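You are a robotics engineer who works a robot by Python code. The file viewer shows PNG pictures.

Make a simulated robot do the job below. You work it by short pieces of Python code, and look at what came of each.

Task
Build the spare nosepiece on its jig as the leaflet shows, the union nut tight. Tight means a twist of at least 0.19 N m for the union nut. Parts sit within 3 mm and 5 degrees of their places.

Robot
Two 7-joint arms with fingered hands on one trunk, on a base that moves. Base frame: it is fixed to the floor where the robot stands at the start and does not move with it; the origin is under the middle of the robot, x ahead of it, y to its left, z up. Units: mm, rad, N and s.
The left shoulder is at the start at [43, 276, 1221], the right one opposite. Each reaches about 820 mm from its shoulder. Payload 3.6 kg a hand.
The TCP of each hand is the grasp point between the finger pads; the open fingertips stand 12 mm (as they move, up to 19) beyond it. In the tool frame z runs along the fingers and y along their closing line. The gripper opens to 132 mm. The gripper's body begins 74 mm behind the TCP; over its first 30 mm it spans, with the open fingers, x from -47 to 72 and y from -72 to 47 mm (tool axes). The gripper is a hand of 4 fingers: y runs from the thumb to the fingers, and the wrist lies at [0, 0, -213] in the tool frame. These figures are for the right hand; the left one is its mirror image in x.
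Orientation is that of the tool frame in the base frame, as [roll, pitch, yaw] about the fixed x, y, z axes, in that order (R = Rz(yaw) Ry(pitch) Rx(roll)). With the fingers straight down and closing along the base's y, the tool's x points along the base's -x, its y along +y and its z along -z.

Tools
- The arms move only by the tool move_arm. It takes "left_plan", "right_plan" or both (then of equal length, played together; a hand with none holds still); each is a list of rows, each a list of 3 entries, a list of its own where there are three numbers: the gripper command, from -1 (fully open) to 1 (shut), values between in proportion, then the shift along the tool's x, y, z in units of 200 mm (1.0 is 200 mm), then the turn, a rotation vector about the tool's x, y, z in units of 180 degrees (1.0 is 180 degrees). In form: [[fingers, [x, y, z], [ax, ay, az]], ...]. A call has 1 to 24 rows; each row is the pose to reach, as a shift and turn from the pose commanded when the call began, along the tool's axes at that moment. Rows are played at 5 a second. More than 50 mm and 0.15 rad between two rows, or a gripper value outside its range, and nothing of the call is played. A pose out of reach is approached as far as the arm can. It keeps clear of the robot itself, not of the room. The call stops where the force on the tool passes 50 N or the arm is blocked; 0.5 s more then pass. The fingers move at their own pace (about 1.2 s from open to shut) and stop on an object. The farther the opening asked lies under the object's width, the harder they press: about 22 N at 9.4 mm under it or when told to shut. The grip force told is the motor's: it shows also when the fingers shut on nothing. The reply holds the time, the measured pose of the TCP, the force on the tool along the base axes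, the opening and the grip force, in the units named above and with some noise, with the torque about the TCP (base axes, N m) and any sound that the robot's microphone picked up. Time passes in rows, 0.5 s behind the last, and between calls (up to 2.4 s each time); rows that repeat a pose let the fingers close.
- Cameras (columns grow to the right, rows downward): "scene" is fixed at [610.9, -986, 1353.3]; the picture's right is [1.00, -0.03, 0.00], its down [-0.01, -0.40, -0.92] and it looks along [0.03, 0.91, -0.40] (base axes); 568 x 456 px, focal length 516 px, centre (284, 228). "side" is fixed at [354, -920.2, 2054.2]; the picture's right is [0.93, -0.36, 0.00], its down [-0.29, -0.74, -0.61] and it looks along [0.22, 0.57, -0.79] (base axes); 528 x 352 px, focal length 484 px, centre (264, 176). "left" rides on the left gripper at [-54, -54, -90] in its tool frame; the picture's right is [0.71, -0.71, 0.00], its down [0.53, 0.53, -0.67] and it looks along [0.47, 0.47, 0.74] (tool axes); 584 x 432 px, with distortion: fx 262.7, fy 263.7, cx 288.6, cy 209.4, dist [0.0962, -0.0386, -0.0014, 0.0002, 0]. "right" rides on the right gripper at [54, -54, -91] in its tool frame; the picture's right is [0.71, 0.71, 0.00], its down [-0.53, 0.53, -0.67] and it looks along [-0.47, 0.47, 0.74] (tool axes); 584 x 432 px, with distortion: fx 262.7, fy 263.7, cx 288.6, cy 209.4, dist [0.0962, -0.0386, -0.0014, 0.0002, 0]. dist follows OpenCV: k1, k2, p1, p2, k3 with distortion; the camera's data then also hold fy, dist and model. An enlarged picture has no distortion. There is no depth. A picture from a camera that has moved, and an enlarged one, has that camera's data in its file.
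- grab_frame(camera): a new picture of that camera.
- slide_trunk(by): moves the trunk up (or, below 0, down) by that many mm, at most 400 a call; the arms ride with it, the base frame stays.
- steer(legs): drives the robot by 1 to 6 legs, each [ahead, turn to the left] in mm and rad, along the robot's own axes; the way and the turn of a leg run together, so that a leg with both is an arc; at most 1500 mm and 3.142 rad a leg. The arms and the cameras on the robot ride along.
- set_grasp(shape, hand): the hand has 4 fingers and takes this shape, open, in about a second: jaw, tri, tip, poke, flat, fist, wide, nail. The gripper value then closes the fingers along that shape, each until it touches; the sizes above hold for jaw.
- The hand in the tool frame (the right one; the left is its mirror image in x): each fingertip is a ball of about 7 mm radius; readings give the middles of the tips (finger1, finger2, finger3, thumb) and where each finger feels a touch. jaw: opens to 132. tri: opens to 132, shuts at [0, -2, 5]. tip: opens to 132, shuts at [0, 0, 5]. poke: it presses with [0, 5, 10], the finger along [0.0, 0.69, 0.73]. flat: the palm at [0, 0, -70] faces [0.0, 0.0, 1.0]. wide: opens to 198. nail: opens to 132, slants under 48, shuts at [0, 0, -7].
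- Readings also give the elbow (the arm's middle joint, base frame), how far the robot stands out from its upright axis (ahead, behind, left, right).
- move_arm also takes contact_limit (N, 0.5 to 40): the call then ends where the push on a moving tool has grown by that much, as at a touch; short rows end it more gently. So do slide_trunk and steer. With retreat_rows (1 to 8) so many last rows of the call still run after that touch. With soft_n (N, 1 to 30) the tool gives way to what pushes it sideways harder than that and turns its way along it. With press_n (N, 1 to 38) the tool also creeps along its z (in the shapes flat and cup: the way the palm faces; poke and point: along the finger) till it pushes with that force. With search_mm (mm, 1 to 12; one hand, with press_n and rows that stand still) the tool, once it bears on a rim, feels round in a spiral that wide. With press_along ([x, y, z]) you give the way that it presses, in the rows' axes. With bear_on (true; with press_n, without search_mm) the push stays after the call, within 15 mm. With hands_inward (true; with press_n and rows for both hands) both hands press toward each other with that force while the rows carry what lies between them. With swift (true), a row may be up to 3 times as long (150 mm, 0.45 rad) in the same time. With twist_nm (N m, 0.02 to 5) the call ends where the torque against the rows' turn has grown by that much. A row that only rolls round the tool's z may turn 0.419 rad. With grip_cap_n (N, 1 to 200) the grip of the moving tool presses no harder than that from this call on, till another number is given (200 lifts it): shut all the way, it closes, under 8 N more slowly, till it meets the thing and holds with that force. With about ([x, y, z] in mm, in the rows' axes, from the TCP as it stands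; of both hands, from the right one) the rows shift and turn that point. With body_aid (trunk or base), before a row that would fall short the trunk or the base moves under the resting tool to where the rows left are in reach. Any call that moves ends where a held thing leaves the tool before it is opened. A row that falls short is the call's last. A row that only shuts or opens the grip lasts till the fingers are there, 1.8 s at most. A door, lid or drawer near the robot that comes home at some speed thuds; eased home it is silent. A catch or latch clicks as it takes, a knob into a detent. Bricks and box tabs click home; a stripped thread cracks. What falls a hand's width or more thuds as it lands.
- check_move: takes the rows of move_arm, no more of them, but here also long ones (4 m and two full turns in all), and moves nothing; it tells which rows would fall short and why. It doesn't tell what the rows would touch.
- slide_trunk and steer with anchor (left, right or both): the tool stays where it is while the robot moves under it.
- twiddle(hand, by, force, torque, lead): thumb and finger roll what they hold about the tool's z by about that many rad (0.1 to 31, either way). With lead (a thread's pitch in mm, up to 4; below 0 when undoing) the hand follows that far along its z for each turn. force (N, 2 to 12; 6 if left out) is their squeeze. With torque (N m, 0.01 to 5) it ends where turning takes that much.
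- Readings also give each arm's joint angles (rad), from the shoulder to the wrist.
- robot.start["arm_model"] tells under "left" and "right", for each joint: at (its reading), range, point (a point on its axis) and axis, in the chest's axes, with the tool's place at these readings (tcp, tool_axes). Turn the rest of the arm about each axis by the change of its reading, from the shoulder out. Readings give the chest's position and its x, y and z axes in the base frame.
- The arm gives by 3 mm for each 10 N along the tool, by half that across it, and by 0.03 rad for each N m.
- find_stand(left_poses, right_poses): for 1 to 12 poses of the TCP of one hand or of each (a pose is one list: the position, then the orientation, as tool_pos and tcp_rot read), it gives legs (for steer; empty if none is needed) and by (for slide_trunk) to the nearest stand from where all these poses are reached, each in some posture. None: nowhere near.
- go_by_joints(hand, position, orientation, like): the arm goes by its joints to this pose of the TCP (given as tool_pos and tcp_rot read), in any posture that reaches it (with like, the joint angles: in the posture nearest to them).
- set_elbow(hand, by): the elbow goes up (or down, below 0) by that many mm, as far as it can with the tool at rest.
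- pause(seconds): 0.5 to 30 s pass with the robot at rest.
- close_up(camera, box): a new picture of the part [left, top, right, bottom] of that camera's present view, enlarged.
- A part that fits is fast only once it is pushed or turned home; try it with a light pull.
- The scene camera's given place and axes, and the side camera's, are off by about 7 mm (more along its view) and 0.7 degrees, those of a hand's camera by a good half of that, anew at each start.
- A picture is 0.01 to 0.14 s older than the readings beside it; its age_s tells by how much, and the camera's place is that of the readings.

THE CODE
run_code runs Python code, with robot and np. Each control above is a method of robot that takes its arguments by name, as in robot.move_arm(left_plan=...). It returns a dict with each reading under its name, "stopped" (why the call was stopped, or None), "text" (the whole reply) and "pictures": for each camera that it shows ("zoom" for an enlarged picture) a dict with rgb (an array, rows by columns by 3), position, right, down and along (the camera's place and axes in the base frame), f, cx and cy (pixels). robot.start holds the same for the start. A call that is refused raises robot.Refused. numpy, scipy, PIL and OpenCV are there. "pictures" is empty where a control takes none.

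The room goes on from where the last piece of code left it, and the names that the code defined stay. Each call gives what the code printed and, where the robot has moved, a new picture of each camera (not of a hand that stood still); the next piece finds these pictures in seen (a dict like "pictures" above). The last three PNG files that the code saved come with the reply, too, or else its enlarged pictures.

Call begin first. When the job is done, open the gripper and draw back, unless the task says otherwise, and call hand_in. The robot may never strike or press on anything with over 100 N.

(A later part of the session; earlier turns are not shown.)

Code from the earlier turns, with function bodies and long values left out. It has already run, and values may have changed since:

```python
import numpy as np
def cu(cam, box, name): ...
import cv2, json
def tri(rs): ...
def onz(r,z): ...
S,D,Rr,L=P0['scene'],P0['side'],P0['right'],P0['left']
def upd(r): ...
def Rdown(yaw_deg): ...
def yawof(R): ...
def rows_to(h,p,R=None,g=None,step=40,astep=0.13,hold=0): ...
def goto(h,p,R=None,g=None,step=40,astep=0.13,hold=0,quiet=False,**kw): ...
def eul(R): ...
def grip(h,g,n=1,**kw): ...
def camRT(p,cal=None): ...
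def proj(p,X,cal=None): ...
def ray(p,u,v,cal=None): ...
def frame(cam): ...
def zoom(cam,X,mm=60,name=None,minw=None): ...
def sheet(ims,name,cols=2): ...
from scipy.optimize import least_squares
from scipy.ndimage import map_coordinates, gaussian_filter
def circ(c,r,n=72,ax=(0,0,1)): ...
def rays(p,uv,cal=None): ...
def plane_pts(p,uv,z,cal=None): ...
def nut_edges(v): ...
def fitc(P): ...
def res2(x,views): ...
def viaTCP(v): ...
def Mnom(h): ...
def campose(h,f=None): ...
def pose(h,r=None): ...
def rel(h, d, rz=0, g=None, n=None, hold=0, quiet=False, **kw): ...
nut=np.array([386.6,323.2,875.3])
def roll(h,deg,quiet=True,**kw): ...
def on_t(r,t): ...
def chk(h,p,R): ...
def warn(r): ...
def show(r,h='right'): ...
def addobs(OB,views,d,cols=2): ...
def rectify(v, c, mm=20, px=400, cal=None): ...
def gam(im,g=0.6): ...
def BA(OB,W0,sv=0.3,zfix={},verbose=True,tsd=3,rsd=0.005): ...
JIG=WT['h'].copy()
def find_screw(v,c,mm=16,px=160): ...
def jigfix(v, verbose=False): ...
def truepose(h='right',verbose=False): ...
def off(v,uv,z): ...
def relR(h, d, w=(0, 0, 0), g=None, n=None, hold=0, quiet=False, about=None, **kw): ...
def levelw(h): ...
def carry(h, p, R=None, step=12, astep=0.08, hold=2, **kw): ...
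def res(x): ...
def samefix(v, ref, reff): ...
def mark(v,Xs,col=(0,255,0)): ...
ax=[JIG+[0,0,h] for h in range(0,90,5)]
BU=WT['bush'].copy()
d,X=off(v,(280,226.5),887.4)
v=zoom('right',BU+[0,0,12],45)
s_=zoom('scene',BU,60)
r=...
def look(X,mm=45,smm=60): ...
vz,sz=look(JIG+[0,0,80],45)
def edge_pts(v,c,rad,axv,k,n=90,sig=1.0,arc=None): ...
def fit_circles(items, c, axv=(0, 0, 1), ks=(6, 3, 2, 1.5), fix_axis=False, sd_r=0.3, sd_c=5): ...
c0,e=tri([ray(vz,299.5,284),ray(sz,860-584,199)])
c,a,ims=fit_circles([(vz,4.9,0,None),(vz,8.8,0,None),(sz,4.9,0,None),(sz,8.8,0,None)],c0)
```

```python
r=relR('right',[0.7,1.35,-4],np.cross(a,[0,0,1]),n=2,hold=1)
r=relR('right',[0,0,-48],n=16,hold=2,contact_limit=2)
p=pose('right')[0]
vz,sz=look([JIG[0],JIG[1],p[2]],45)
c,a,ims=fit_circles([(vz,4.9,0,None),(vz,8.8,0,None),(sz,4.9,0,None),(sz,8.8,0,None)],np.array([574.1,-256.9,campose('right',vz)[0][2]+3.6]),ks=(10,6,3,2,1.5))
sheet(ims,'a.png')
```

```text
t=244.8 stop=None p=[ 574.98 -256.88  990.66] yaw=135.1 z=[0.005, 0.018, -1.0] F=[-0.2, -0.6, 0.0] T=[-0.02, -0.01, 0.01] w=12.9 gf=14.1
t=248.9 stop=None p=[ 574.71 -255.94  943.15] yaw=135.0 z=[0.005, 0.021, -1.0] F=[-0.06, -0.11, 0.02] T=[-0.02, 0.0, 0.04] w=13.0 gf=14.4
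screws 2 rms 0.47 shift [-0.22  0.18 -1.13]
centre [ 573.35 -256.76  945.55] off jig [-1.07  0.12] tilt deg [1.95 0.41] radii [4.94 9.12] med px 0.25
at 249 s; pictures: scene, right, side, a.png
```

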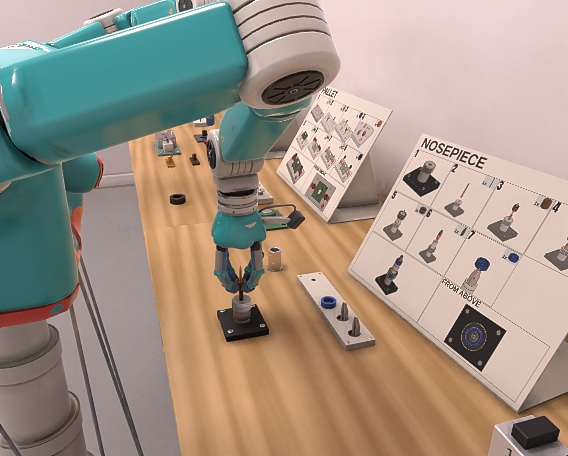

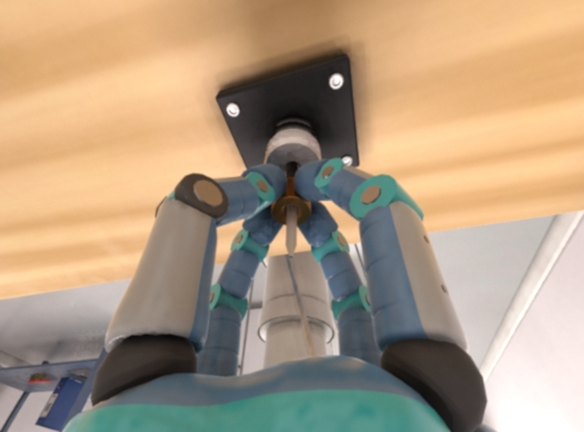

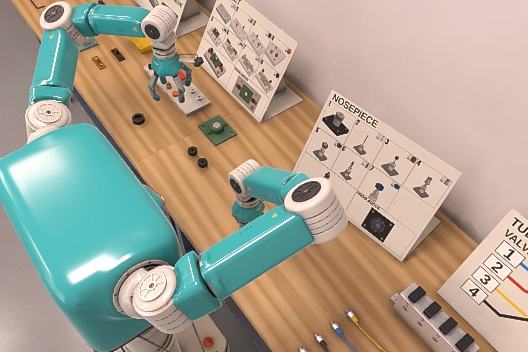

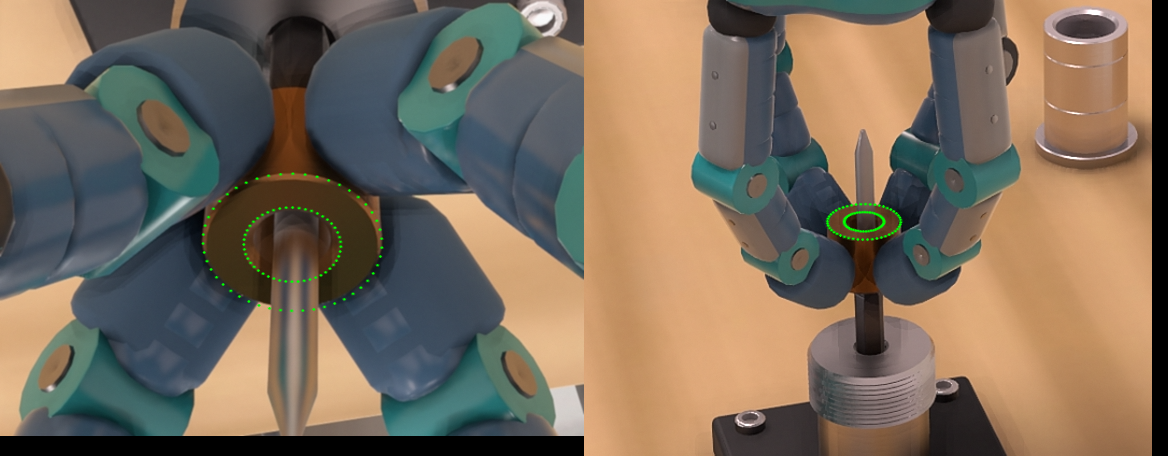

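```python
r=relR('right',[0.8,0,-1],n=1,hold=1)
r=relR('right',[0,0,-21],n=21,hold=1,contact_limit=3); print(r.get('right_touch'))
vz,sz=look(JIG+[0,0,14],45); print(campose('right',vz)[0])
sheet([mark(vz,ax),mark(sz,ax)],'a.png')
```

```text
t=249.8 stop=None p=[ 576.52 -257.15  942.81] yaw=135.1 z=[0.004, 0.018, -1.0] F=[-0.2, -0.6, 0.4] T=[-0.01, -0.03, -0.06] w=12.9 gf=14.4
t=254.6 stop=stopped in row 21 (right hand): the force on the tool changed by as much as was asked; the commanded pose now lies on the row's line, as far along as the tool got p=[ 573.96 -256.64  923.12] yaw=135.1 z=[0.007, 0.018, -1.0] F=[0.1, -1.3, 2.5] T=[0.0, 0.0, -0.02] w=13.1 gf=14.3
[[9.6, 0.6, 4.3], [0.0, 10.4, 5.3], [-9.9, -0.2, 5.1], [-0.1, -7.5, 5.5]]
screws 1 rms 0.04 shift [ 1.43  1.   -0.63]
[ 575.43 -255.6   922.45]
at 255 s; pictures: scene, right, side, a.png
```

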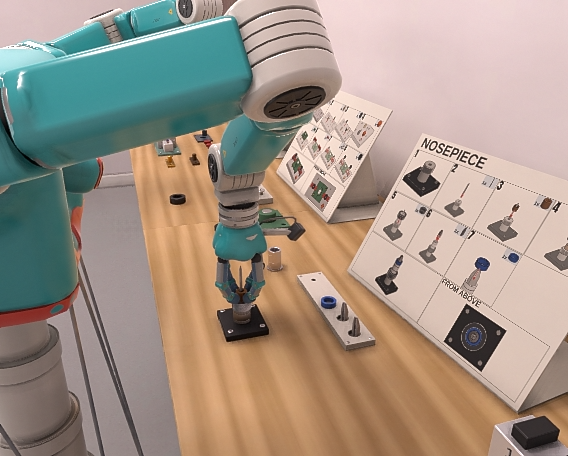

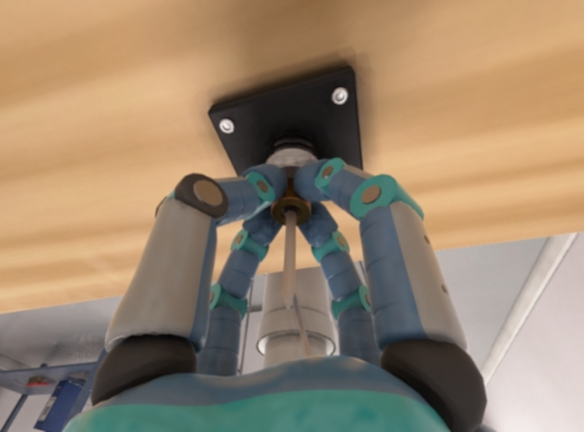

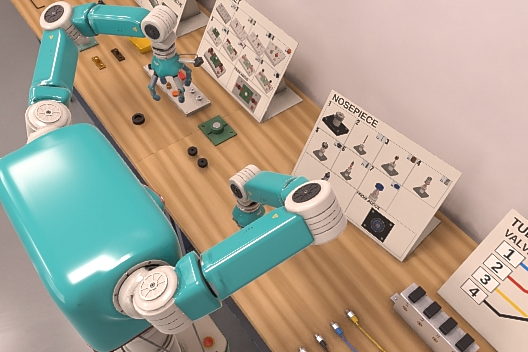

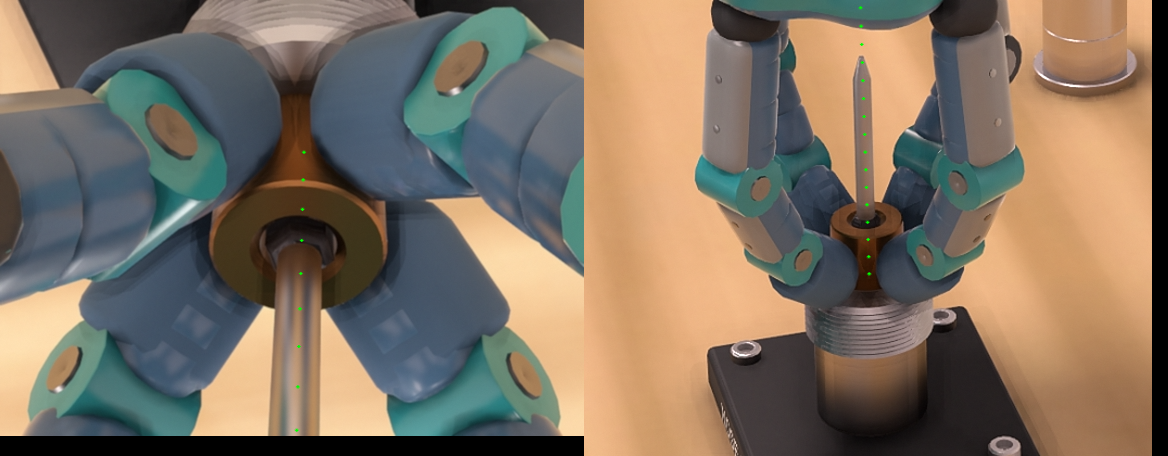

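```python
r=grip('right',0.4,4); show(r)
r=relR('right',[0,0,75],n=6,hold=2)
vz,sz=look(JIG+[0,0,20],55)
c,a,ims=fit_circles([(vz,4.9,0,None),(vz,8.8,0,None),(sz,4.9,0,None),(sz,8.8,0,None)],JIG+[0,0,16])
sheet(ims,'a.png')
sl=onz(ray(S,274.8,249.5),905); print(sl)
r=carry('right',[sl[0],sl[1],1000],Rdown(135),step=35,hold=0)
VS=[]
for yaw in (135,205,70):
    r=carry('right',[sl[0],sl[1],950],Rdown(yaw),step=35,astep=0.14,hold=3); VS.append(zoom('right',sl-[0,0,15],65))
VS.append(zoom('scene',sl-[0,0,15],60))
sheet(VS,'b.png')
```

```text
t=256.4 stop=None p=[ 574.48 -255.07  922.27] yaw=135.1 z=[0.005, 0.018, -1.0] F=[0.08, -0.35, 0.85] T=[0.0, -0.01, -0.01] w=39.7 gf=0.0
t=258.2 stop=None p=[ 574.88 -256.62  999.68] yaw=135.2 z=[0.006, 0.016, -1.0] F=[-0.18, -0.19, 0.33] T=[0.02, 0.01, -0.03] w=39.7 gf=0.1
screws 4 rms 0.34 shift [ 0.34  1.3  -0.74]
centre [ 574.13 -256.37  925.66] off jig [-0.28  0.5 ] tilt deg [-0.16  0.78] radii [4.89 8.86] med px 0.21
[633.04 -63.37 905.  ]
t=260.4 stop=None p=[633.47 -62.36 998.54] yaw=135.2 z=[-0.003, -0.001, -1.0] F=[0.5, -0.5, -0.3] T=[0.02, -0.02, 0.0] w=39.7 gf=0.1
t=261.7 stop=None p=[633.55 -64.13 950.26] yaw=134.6 z=[0.003, 0.002, -1.0] F=[0.09, 0.23, 0.06] T=[-0.01, -0.01, 0.0] w=39.7 gf=0.0
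t=265.2 stop=None p=[633.18 -63.52 951.2 ] yaw=-154.8 z=[-0.004, 0.004, -1.0] F=[0.48, -0.11, -0.12] T=[0.0, 0.01, -0.03] w=39.7 gf=0.0
t=271.5 stop=None p=[633.42 -62.36 950.28] yaw=70.0 z=[0.0, -0.003, -1.0] F=[-0.03, -0.01, -0.06] T=[0.02, 0.0, 0.0] w=39.7 gf=0.0
at 272 s; pictures: scene, right, side, a.png, b.png
```

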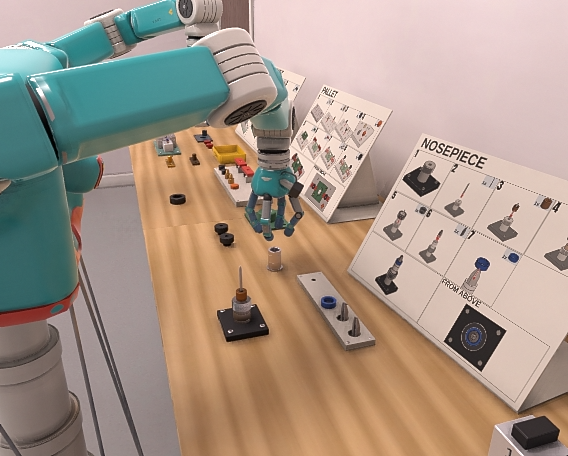

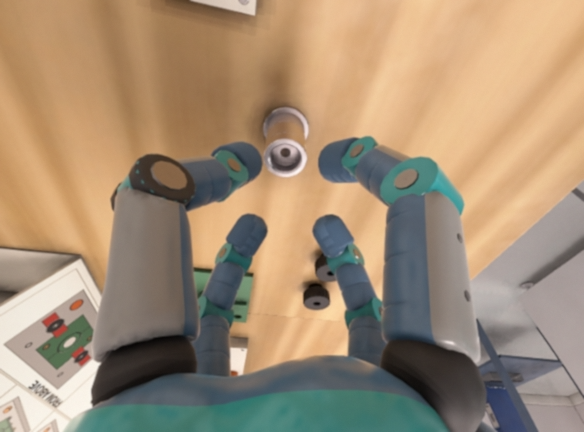

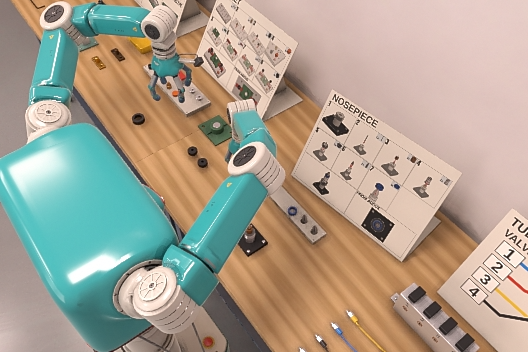

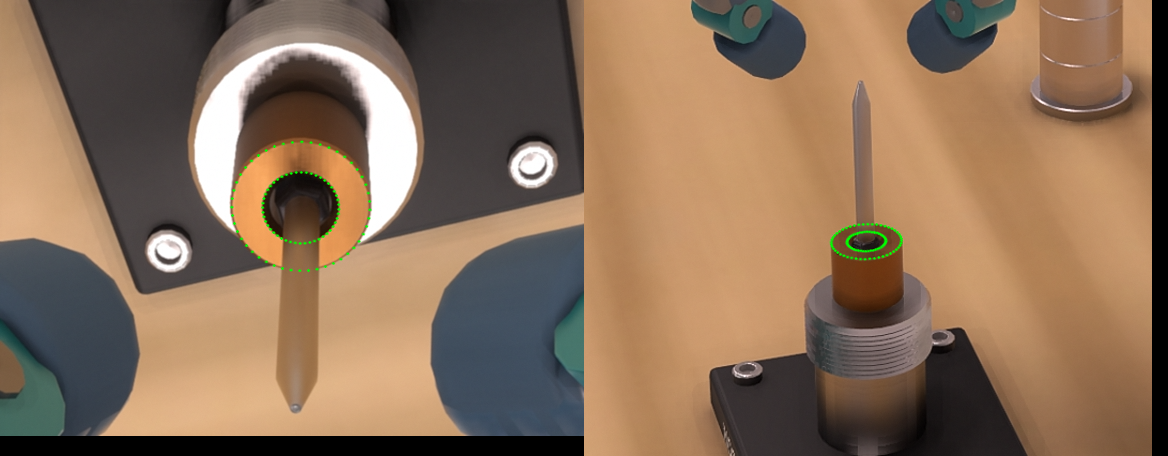

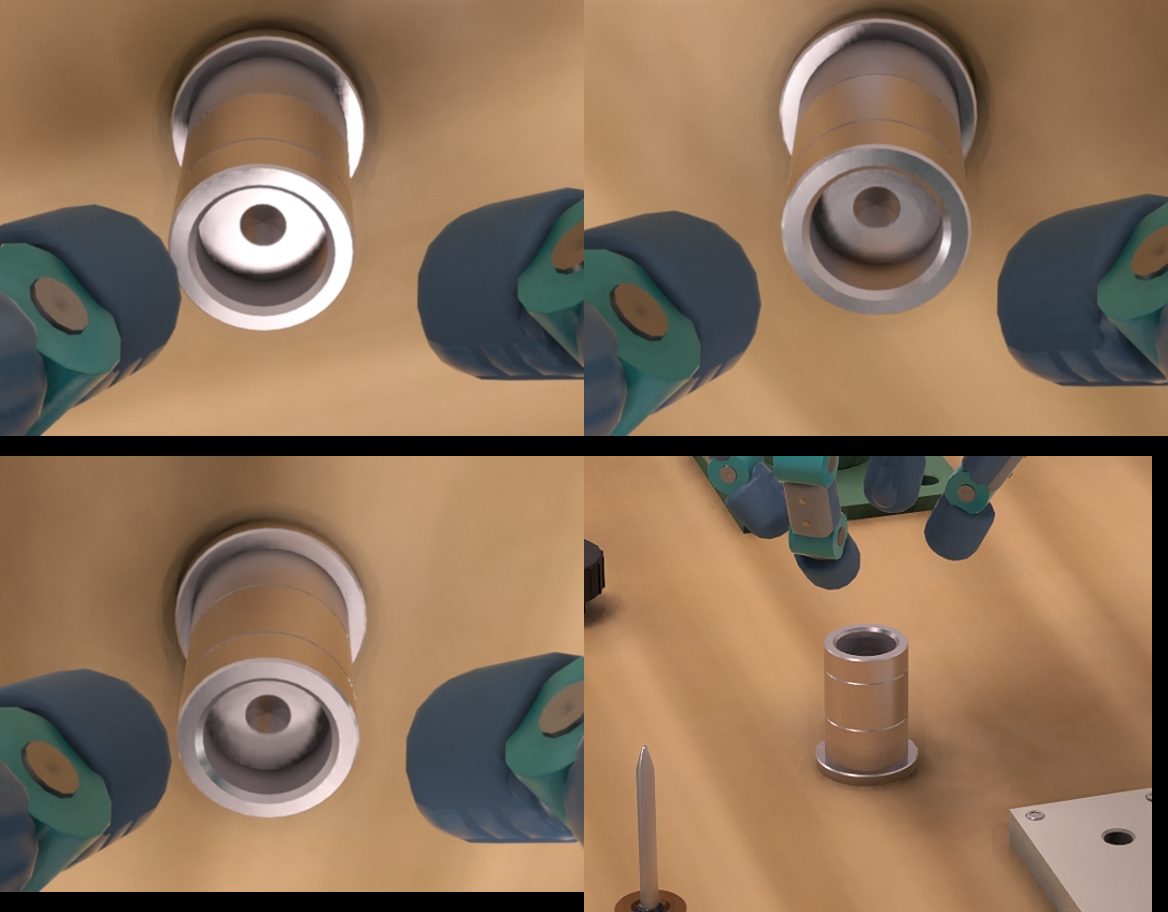

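```python
top,e=tri([ray(VS[0],262,246),ray(VS[1],292,229),ray(VS[2],268,281),ray(VS[3],282.5,186)]); print(top,e)
web,e=tri([ray(VS[0],262.5,224),ray(VS[1],293,206.5),ray(VS[2],268,258)]); print(web,e)
for v in VS[:3]:
    c,a,ims=fit_circles([(v,13,0,None),(v,10.3,0,None),(v,3.5,web[2]-top[2],None),(v,16,863-top[2],(0.2,1))],top,fix_axis=True,ks=(14,8,4,2),sd_r=1,sd_c=1.5)
sheet(ims,'a.png')
SL=top.copy()
```

```text
[634.17 -59.01 902.7 ] [0.6966752672641198, 0.3462933483772733, 0.45378750621545294, 1.1203597869064785]
[634.74 -59.   896.59] [0.30988926958284196, 0.14161876898198017, 0.21302768270774106]
centre [633.34 -59.12 901.94] off jig [ 58.92 197.75] tilt deg [ 0. -0.] radii [ 2.43 10.38 12.86 16.17] med px 0.15
centre [634.79 -58.43 904.62] off jig [ 60.38 198.44] tilt deg [-0. -0.] radii [ 3.29  9.4  12.5  14.95] med px 0.5
centre [636.24 -62.75 910.69] off jig [ 61.83 194.12] tilt deg [ 0. -0.] radii [ 3.13  8.96 12.28 13.7 ] med px 0.51
at 272 s; pictures: a.png
```

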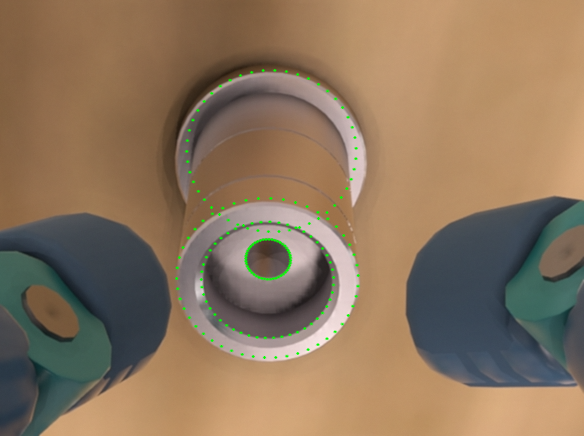

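```python
r=carry('right',[634.4,-59,925],Rdown(135),step=35,astep=0.14,hold=3)
v=zoom('right',SL,50)
c,a,ims=fit_circles([(v,12.9,0,None),(v,10.35,0,None)],SL,fix_axis=True,ks=(20,10,4,2),sd_r=0.05,sd_c=2)
print(c-campose('right',v)[0]); sheet(ims,'a.png')
```

```text
t=274.8 stop=None p=[632.67 -59.05 923.06] yaw=134.8 z=[0.004, 0.002, -1.0] F=[-0.22, -0.21, 0.09] T=[0.01, 0.01, 0.01] w=39.7 gf=0.1
centre [633.82 -59.27 902.91] off jig [ 59.41 197.6 ] tilt deg [ 0. -0.] radii [ 9.21 12.9 ] med px 0.41
[  1.15  -0.22 -20.15]
at 275 s; pictures: scene, right, side, a.png
```

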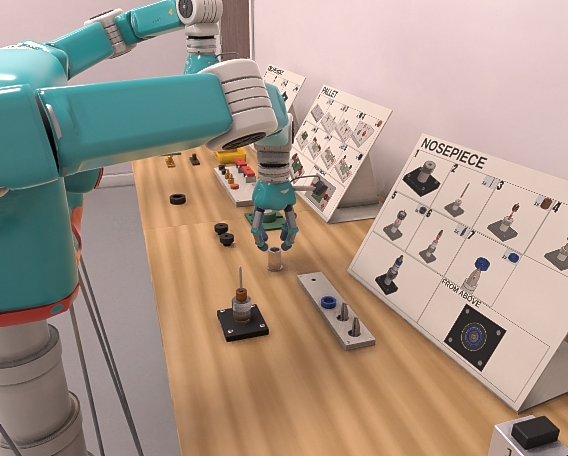

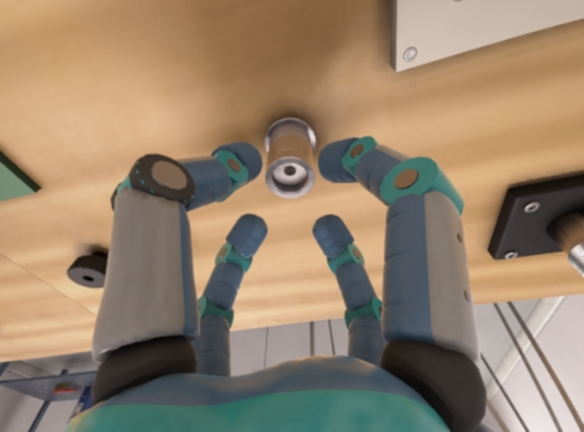

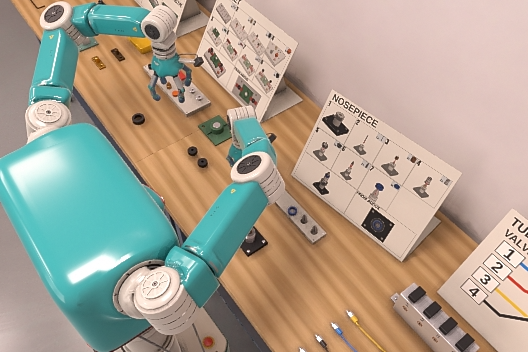

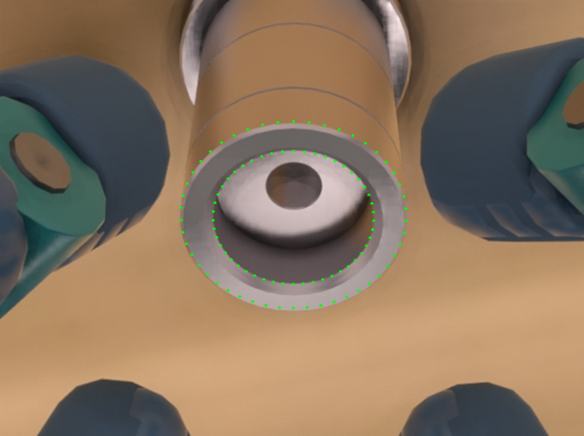

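```python
r=relR('right',[1.1,-0.2,-30],levelw('right')*0.7,n=6,hold=2,contact_limit=2)
r=grip('right',0.52,2,grip_cap_n=14)
r=grip('right',1.0,4); show(r); print(r['right_fingertips'],r.get('right_touch'))
r=relR('right',[0,0,12],n=4,hold=2); print(r['right_fingertips'],r.get('right_touch'))
v=zoom('right',SL+[0,0,5],60); s_=zoom('scene',SL,60); sheet([v,s_],'a.png')
```

```text
t=276.6 stop=None p=[635.02 -60.16 893.47] yaw=134.9 z=[0.002, 0.003, -1.0] F=[0.29, 0.0, 0.19] T=[0.02, -0.04, -0.01] w=39.7 gf=0.1
t=279.5 stop=None p=[634.71 -59.87 893.48] yaw=134.9 z=[0.002, 0.003, -1.0] F=[0.05, 0.3, 0.09] T=[0.04, -0.02, -0.05] w=21.7 gf=14.3
[[15.9, 0.2, 5.0], [0.3, 16.9, 5.0], [-16.3, -1.1, 5.3], [0.2, -15.7, 5.3]] [[13.3, 0.3, 5.1], [-0.8, 13.4, 4.8], [-12.4, 0.0, 4.6], [-0.2, -12.1, 4.6]]
t=280.8 stop=None p=[633.73 -58.77 906.09] yaw=134.9 z=[0.004, 0.003, -1.0] F=[-0.05, 0.01, -0.55] T=[0.03, 0.03, 0.06] w=21.7 gf=13.8
[[15.9, 0.2, 5.0], [0.3, 16.9, 5.0], [-16.3, -1.1, 5.3], [0.2, -15.7, 5.3]] [[13.1, 0.0, 4.6], [-0.5, 13.2, 5.5], [-12.9, 0.5, 4.3], [-0.5, -12.0, 5.3]]
at 281 s; pictures: scene, right, side, a.png
```

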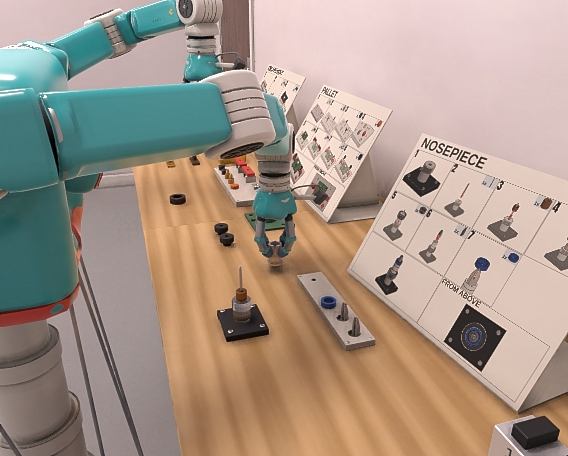

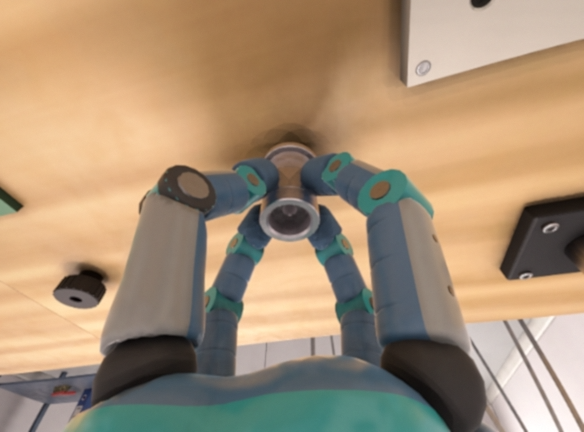

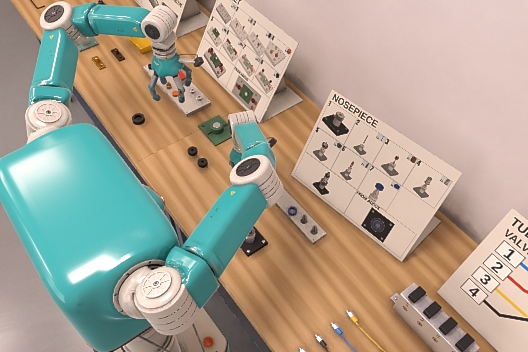

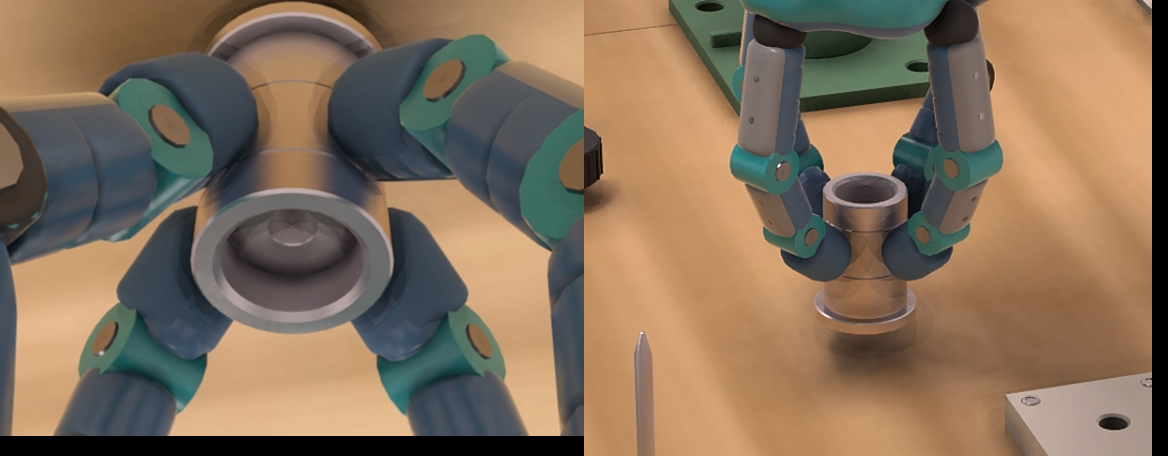

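```python
r=carry('right',[600,-172,925],step=15,hold=0)
if not r['stopped']: r=carry('right',[595,-190,1014],step=15,hold=0)
if not r['stopped']: r=carry('right',[JIG[0],JIG[1],1014],Rdown(135),step=15)
vz,sz=look(JIG+[0,0,95],65)
p=campose('right',vz)[0]; print(p)
c,a,ims=fit_circles([(vz,12.9,0,None),(vz,10.4,0,None),(sz,12.7,0,None),(sz,10.4,0,None),(vz,15.6,-42.5,(0.7,1)),(sz,15.6,-42.5,(0.2,1))],p+[0,0,9.3],ks=(10,6,3,2,1.5),sd_r=0.15)
sheet(ims,'a.png')
```

```text
t=283.6 stop=None p=[ 602.11 -173.09  926.39] yaw=134.9 z=[-0.004, -0.002, -1.0] F=[0.1, 0.3, -0.8] T=[0.01, 0.01, 0.03] w=21.7 gf=13.9
t=285.7 stop=None p=[ 593.93 -188.75 1012.61] yaw=134.9 z=[-0.001, -0.002, -1.0] F=[-0.2, -1.6, -0.4] T=[-0.03, 0.01, 0.03] w=21.7 gf=14.0
t=287.8 stop=None p=[ 576.06 -257.47 1013.63] yaw=135.2 z=[0.002, 0.005, -1.0] F=[-0.33, -0.59, -0.36] T=[0.03, -0.02, 0.04] w=21.4 gf=14.0
screws 4 rms 0.36 shift [-0.45 -0.59 -0.15]
[ 575.59 -258.07 1013.49]
centre [ 575.21 -256.79 1022.74] off jig [0.8  0.08] tilt deg [-0.97  4.16] radii [10.54 13.9  12.29 14.22] med px 0.38
at 288 s; pictures: scene, right, side, a.png
```

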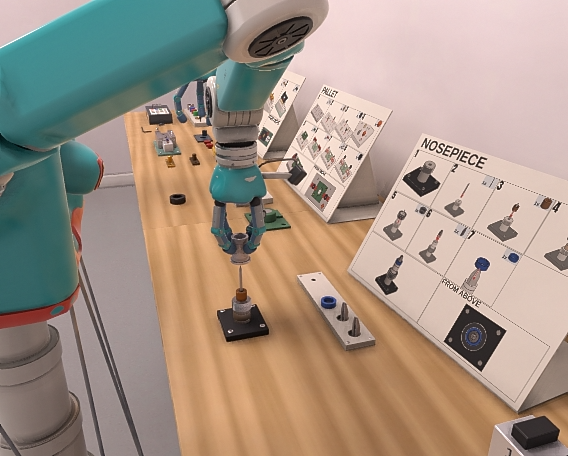

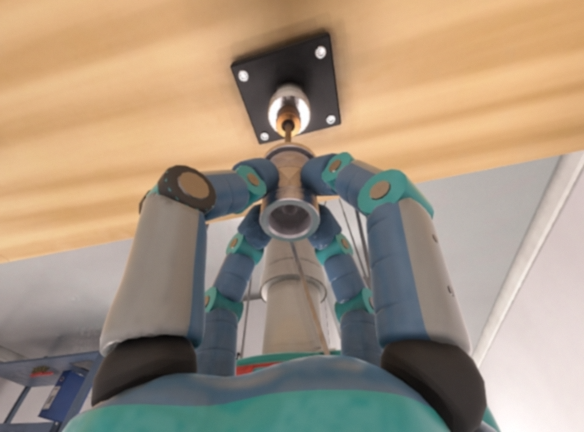

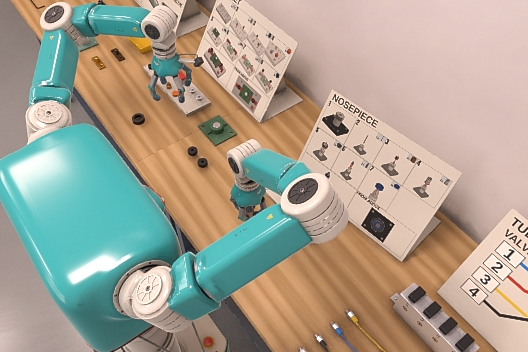

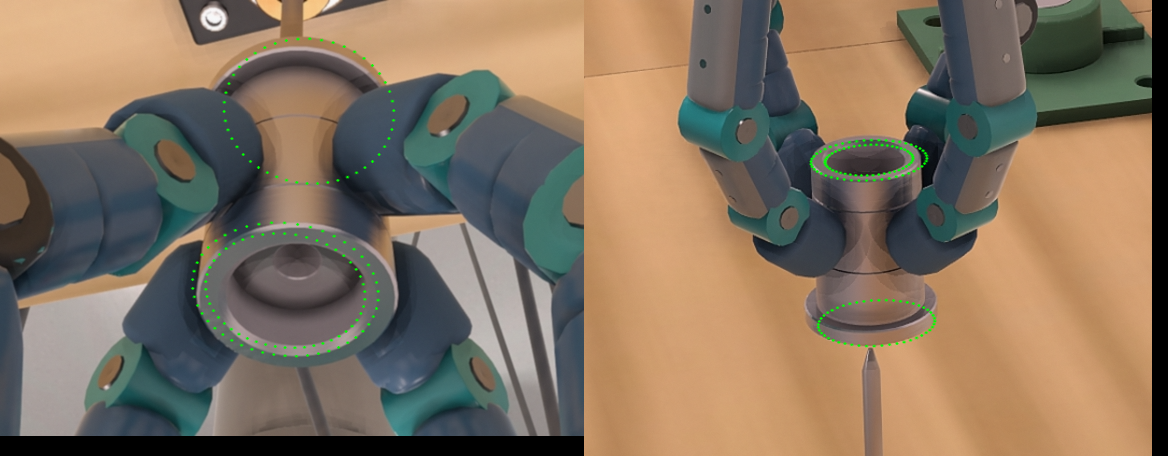

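```python
def by_u(obs,z,x0=None):
    # point at height z whose columns in the given views match
    s=least_squares(lambda x:[proj(v,[x[0],x[1],z])[0][0]-u for v,u in obs],JIG[:2] if x0 is None else x0); return np.r_[s.x,z]
top,e=tri([ray(vz,298,294),ray(sz,282,158)]); print(top,e,top-JIG)
t2=by_u([(vz,298),(sz,282)],top[2]); fl=by_u([(vz,297.5),(sz,287.3)],top[2]-41); print(t2-JIG,fl-JIG)
def overlay(v,cs,a=(0,0,1),scale=1):
    im=v['rgb'].copy()
    if scale!=1: im=cv2.resize(im,None,fx=scale,fy=scale,interpolation=cv2.INTER_CUBIC)
    for c,rr in cs:
        for u in proj(v,circ(c,rr,40,a))*scale: cv2.circle(im,(int(round((u[0]-.5)*16)),int(round((u[1]-.5)*16))),14,(0,255,0),-1,cv2.LINE_AA,4)
    return im
sheet([overlay(v,[(t2,12.8),(fl,15.5)]) for v in (vz,sz)],'a.png')
```

```text
[ 575.03 -258.35 1023.43] [0.6707878547139299, 0.6707878547137957] [  0.62  -1.48 113.44]
[  0.16  -1.67 113.44] [ 0.22 -1.21 72.44]
at 288 s; pictures: a.png
```

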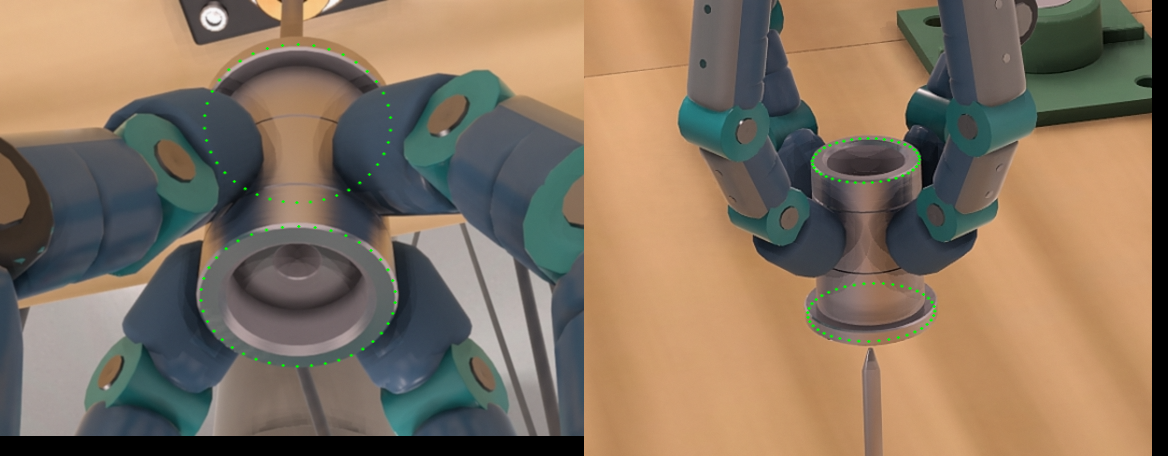

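```python
r=relR('right',[-0.5,1.7,-3],[-0.009,0,0],n=2,hold=1)
r=relR('right',[0,0,-47],n=20,hold=2,contact_limit=2)
vz,sz=look(JIG+[0,0,45],65); p=campose('right',vz)[0]; print(p)
sheet([overlay(v,[(np.r_[JIG[:2],p[2]+9.9],12.8),(np.r_[JIG[:2],p[2]+9.9-41],15.5)]) for v in (vz,sz)],'a.png')
```

```text
t=288.8 stop=None p=[ 576.4  -256.98 1010.69] yaw=135.1 z=[0.003, -0.004, -1.0] F=[-0.6, -0.2, -1.1] T=[0.03, 0.0, 0.03] w=21.4 gf=14.1
t=293.7 stop=None p=[ 573.47 -256.55  963.17] yaw=135.2 z=[-0.001, -0.005, -1.0] F=[0.12, 0.16, -0.51] T=[0.01, -0.01, 0.01] w=21.9 gf=14.1
screws 3 rms 0.37 shift [ 0.73 -0.25 -0.53]
[ 574.24 -256.82  962.61]
at 294 s; pictures: scene, right, side, a.png
```

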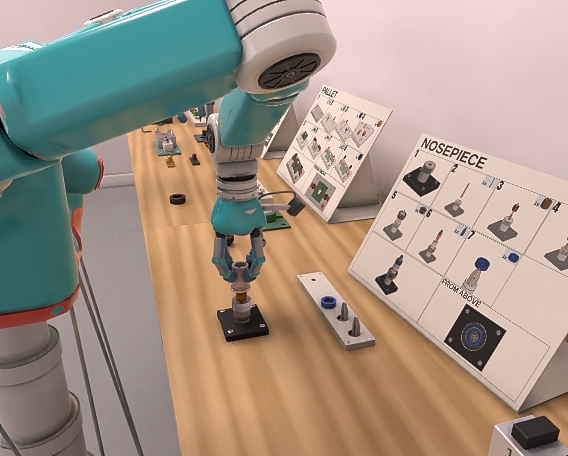

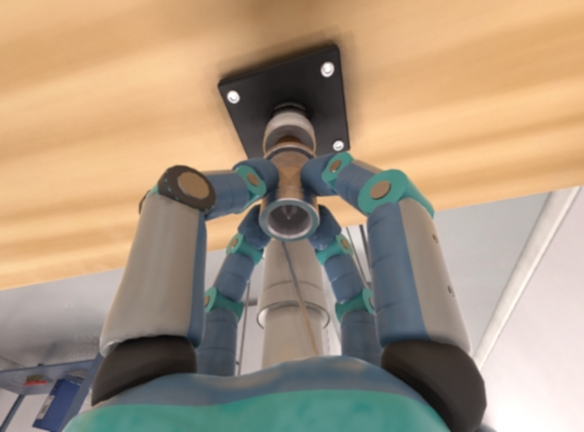

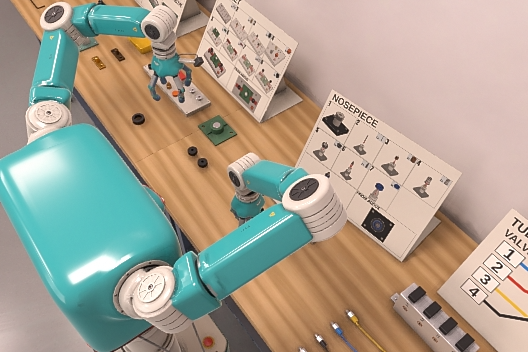

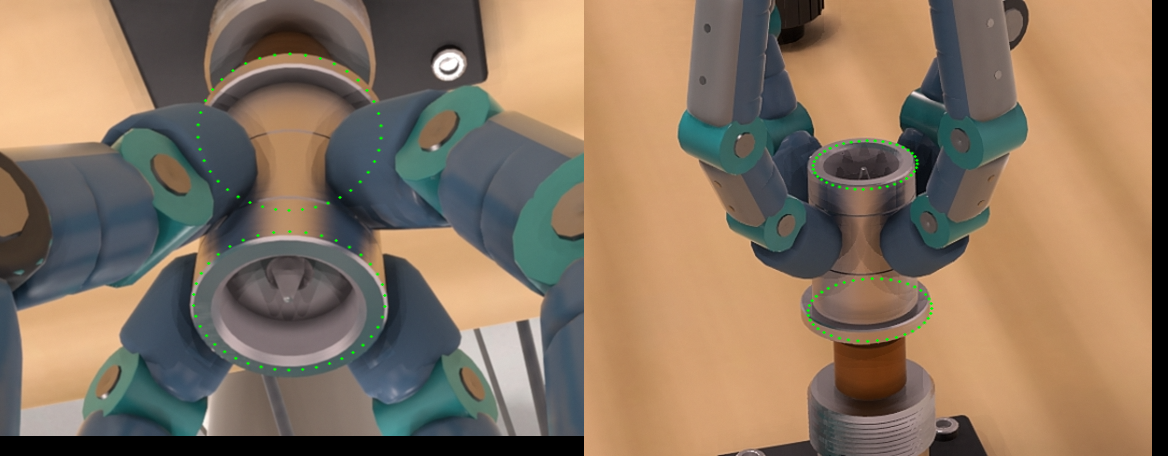

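```python
r=relR('right',[0.5,0.1,-1],n=1,hold=1)
r=relR('right',[0,0,-22],n=22,hold=1,contact_limit=3)
vz,sz=look(JIG+[0,0,25],65); p=campose('right',vz)[0]; print(p)
sheet([overlay(v,[(JIG+[0,0,42.7],12.8)]) for v in (vz,sz)],'a.png')
```

```text
t=294.6 stop=None p=[ 575.91 -257.6   961.87] yaw=135.1 z=[0.002, -0.007, -1.0] F=[-0.1, -0.5, -1.0] T=[0.0, 0.0, -0.01] w=22.5 gf=13.6
t=299.8 stop=stopped in row 23 (right hand): the force on the tool changed by as much as was asked; the commanded pose now lies on the row's line, as far along as the tool got p=[ 574.84 -257.5   942.55] yaw=135.2 z=[0.002, -0.006, -1.0] F=[1.7, 0.0, 0.3] T=[0.05, 0.0, 0.01] w=22.0 gf=14.5
screws 2 rms 0.48 shift [-0.06  1.38 -0.84]
[ 574.79 -256.05  941.7 ]
at 300 s; pictures: scene, right, side, a.png
```

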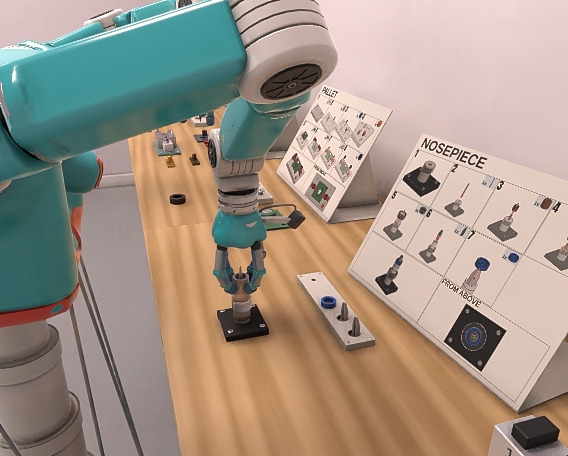

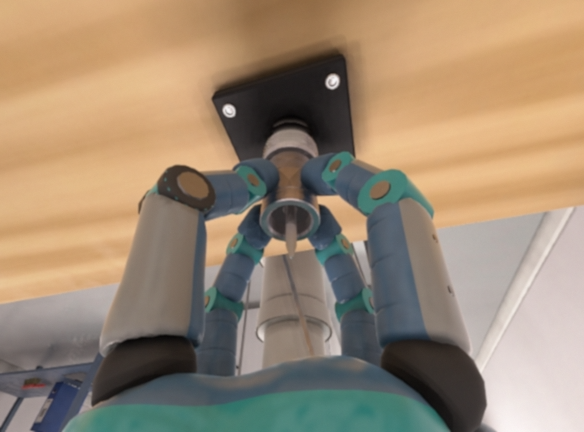

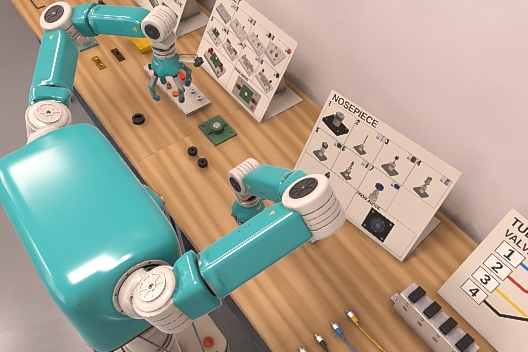

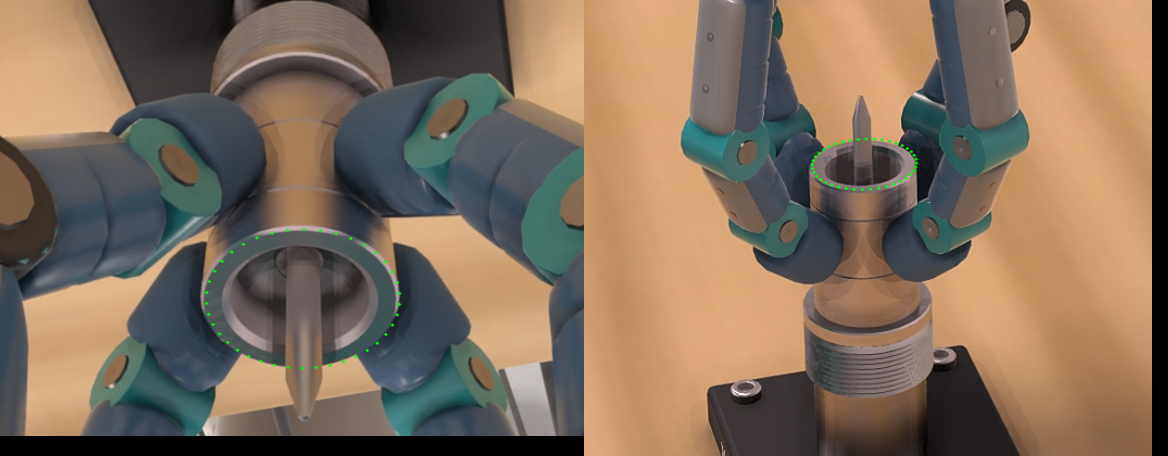

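```python
r=relR('right',[0,0,-2],n=4,hold=1,contact_limit=4)
r=grip('right',0.25,4); show(r)
r=relR('right',[0,0,70],n=6,hold=2)
vz,sz=look(JIG+[0,0,25],65)
sheet([overlay(v,[(JIG+[0,0,42.7],12.8)]) for v in (vz,sz)],'a.png')
print('knobs',onz(ray(S,221,227),878),onz(ray(S,227,237),878),'green',onz(ray(S,244,212),865),onz(ray(S,255,230),865))
r=carry('left',[395,320,1000],Rdown(0),step=35,hold=0)
r=carry('left',[387,323,920],Rdown(0),step=30,hold=3); print(r['left_elbow'],r['left_joint angles'])
v=zoom('left',nut,70); eo,ei=nut_edges(v); c,rr=fitc(plane_pts(v,eo+.5,875.3)); print(c,rr,c-campose('left',v)[0][:2])
sheet([v],'b.png')
```

```text
t=301.2 stop=stopped in row 5 (right hand): the force on the tool changed by as much as was asked; the commanded pose now lies on the row's line, as far along as the tool got p=[ 575.17 -257.69  942.32] yaw=135.2 z=[0.002, -0.006, -1.0] F=[0.6, -0.4, 2.3] T=[-0.01, 0.01, -0.02] w=22.4 gf=14.1
t=303.0 stop=None p=[ 574.71 -255.07  942.46] yaw=135.3 z=[0.001, -0.004, -1.0] F=[0.03, -0.33, 0.86] T=[0.01, 0.02, -0.01] w=49.6 gf=0.0
t=304.9 stop=None p=[ 575.61 -256.18 1011.17] yaw=135.0 z=[0.002, -0.005, -1.0] F=[0.01, -0.02, -0.09] T=[0.01, 0.01, -0.02] w=49.6 gf=0.0
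screws 4 rms 0.36 shift [-0.56 -0.09  0.1 ]
knobs [512.27 114.28 878.  ] [529.61  58.17 878.  ] green [561.13 238.74 865.  ] [590.61 124.29 865.  ]
t=307.6 stop=None p=[393.49 319.3  998.99] yaw=0.0 z=[0.002, 0.0, -1.0] F=[-1.1, 0.2, -0.7] T=[0.0, 0.0, 0.03] w=79.4 gf=0.0
t=309.1 stop=None p=[388.3  324.76 922.52] yaw=-0.0 z=[0.001, -0.001, -1.0] F=[0.15, 0.23, 0.14] T=[0.01, -0.01, -0.02] w=79.4 gf=0.1
[130.3, 319.8, 1264.9] [0.73, 1.775, -1.131, 1.948, -1.504, 1.089, -1.471]
[386.12 323.97] 20.964526209708815 [-2.17 -0.79]
at 309 s; pictures: scene, right, left, side, a.png, b.png
```

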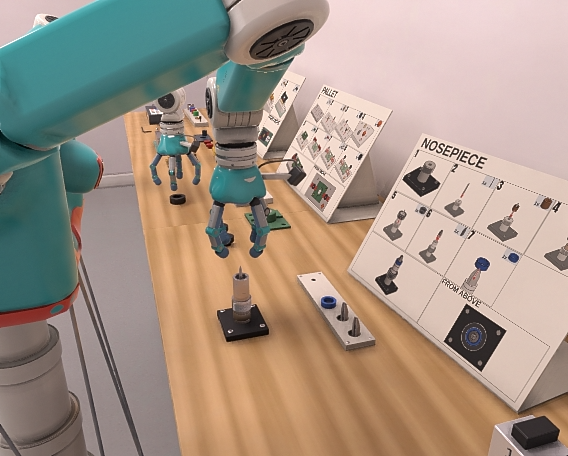

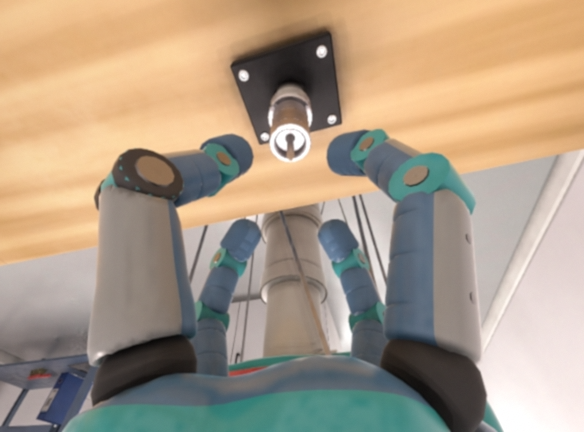

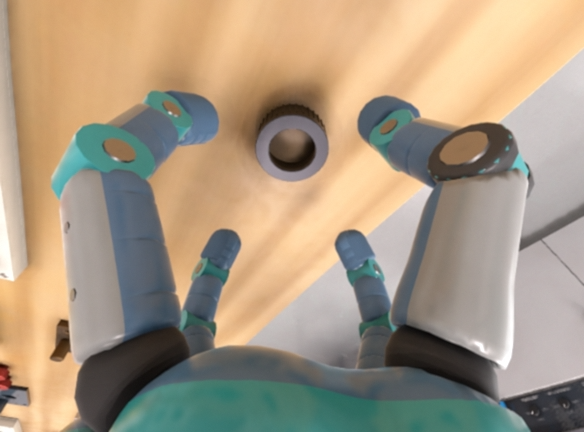

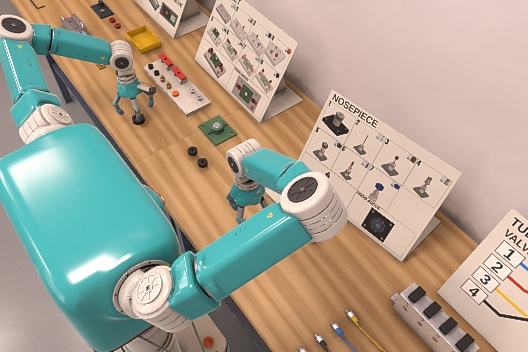

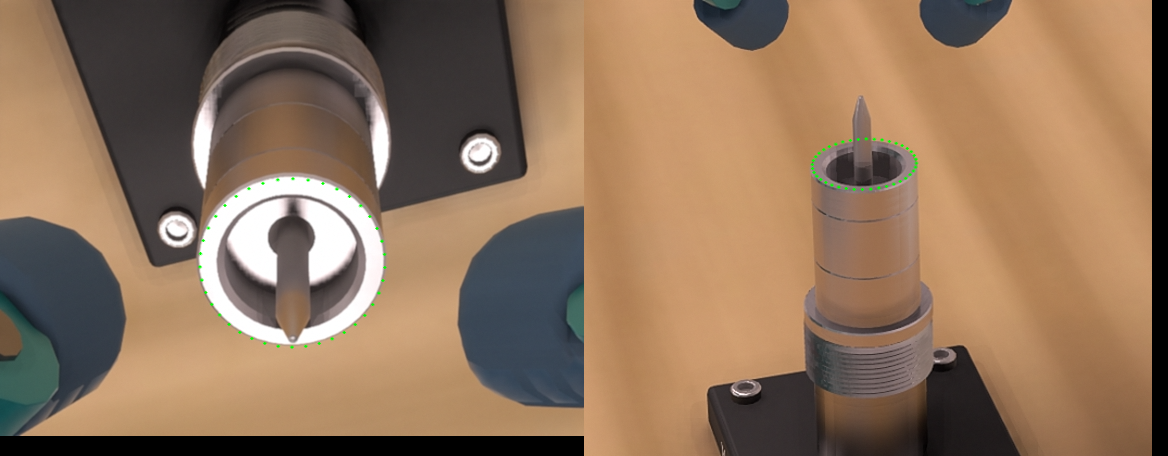

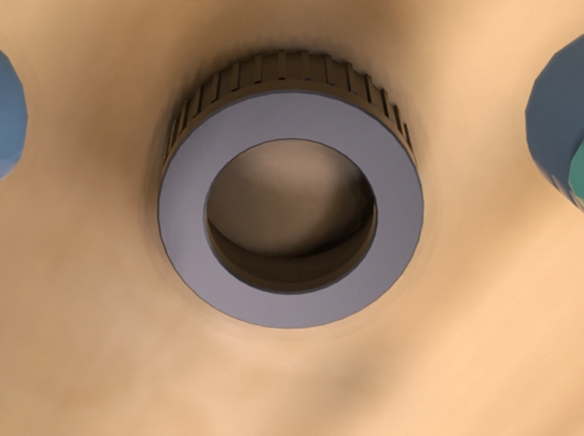

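```python
r=carry('right',[640,-400,1040],step=35,hold=0)
r=relR('left',[-1.9,-0.5,-38],g=0.05,n=4,hold=1)
r=relR('left',[0,0,-14],n=10,hold=1,contact_limit=2)
r=relR('left',[0,0,1.2],n=1,hold=1)
v=zoom('left',nut,70); eo,ei=nut_edges(v) 
r=grip('left',0.28,2,grip_cap_n=20)
r=grip('left',1.0,4); show(r,'left'); print(r['left_fingertips'],r.get('left_touch'))
r=relR('left',[0,0,15],n=4,hold=3); print(r['left_fingertips'],r.get('left_touch'))
v2=zoom('left',nut+[0,0,15],70); s_=zoom('scene',nut,80)
sheet([v,v2,s_],'a.png',3)
```

```text
t=311.0 stop=None p=[ 639.45 -401.38 1040.72] yaw=135.1 z=[0.001, -0.005, -1.0] F=[0.6, 0.0, 0.5] T=[-0.02, 0.0, 0.0] w=49.6 gf=0.1
t=312.3 stop=None p=[386.01 323.09 882.39] yaw=-0.1 z=[-0.0, -0.001, -1.0] F=[-0.2, -0.5, -0.6] T=[-0.01, -0.01, -0.02] w=63.1 gf=0.0
t=314.6 stop=stopped in row 9 (left hand): the force on the tool changed by as much as was asked; the commanded pose now lies on the row's line, as far along as the tool got p=[385.43 323.28 872.11] yaw=-0.1 z=[0.001, -0.001, -1.0] F=[0.4, 0.0, 2.0] T=[0.04, 0.01, 0.01] w=63.2 gf=0.1
t=315.5 stop=None p=[384.99 322.9  872.64] yaw=0.1 z=[0.002, 0.001, -1.0] F=[-0.8, -0.4, -0.7] T=[-0.01, 0.01, 0.0] w=62.7 gf=0.1
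t=318.0 stop=None p=[385.11 322.89 872.33] yaw=0.0 z=[0.002, 0.0, -1.0] F=[-0.16, 0.28, 0.02] T=[0.0, 0.01, 0.02] w=37.8 gf=20.2
[[-23.9, 0.1, 5.4], [0.5, 24.2, 5.6], [22.3, -0.3, 5.2], [0.2, -25.5, 5.3]] [[-21.7, -1.1, 5.5], [-1.1, 19.9, 4.9], [19.7, 0.2, 4.7], [0.0, -21.5, 5.2]]
t=319.5 stop=None p=[385.89 323.14 888.83] yaw=-0.0 z=[-0.0, 0.0, -1.0] F=[-0.25, -0.19, -0.61] T=[-0.01, 0.03, 0.02] w=37.8 gf=20.1
[[-23.9, 0.1, 5.4], [0.5, 24.2, 5.6], [22.3, -0.3, 5.2], [0.2, -25.5, 5.3]] [[-22.1, -1.2, 5.2], [-2.1, 19.8, 5.0], [19.6, 0.9, 4.9], [0.5, -21.7, 5.3]]
at 320 s; pictures: scene, right, left, side, a.png
```

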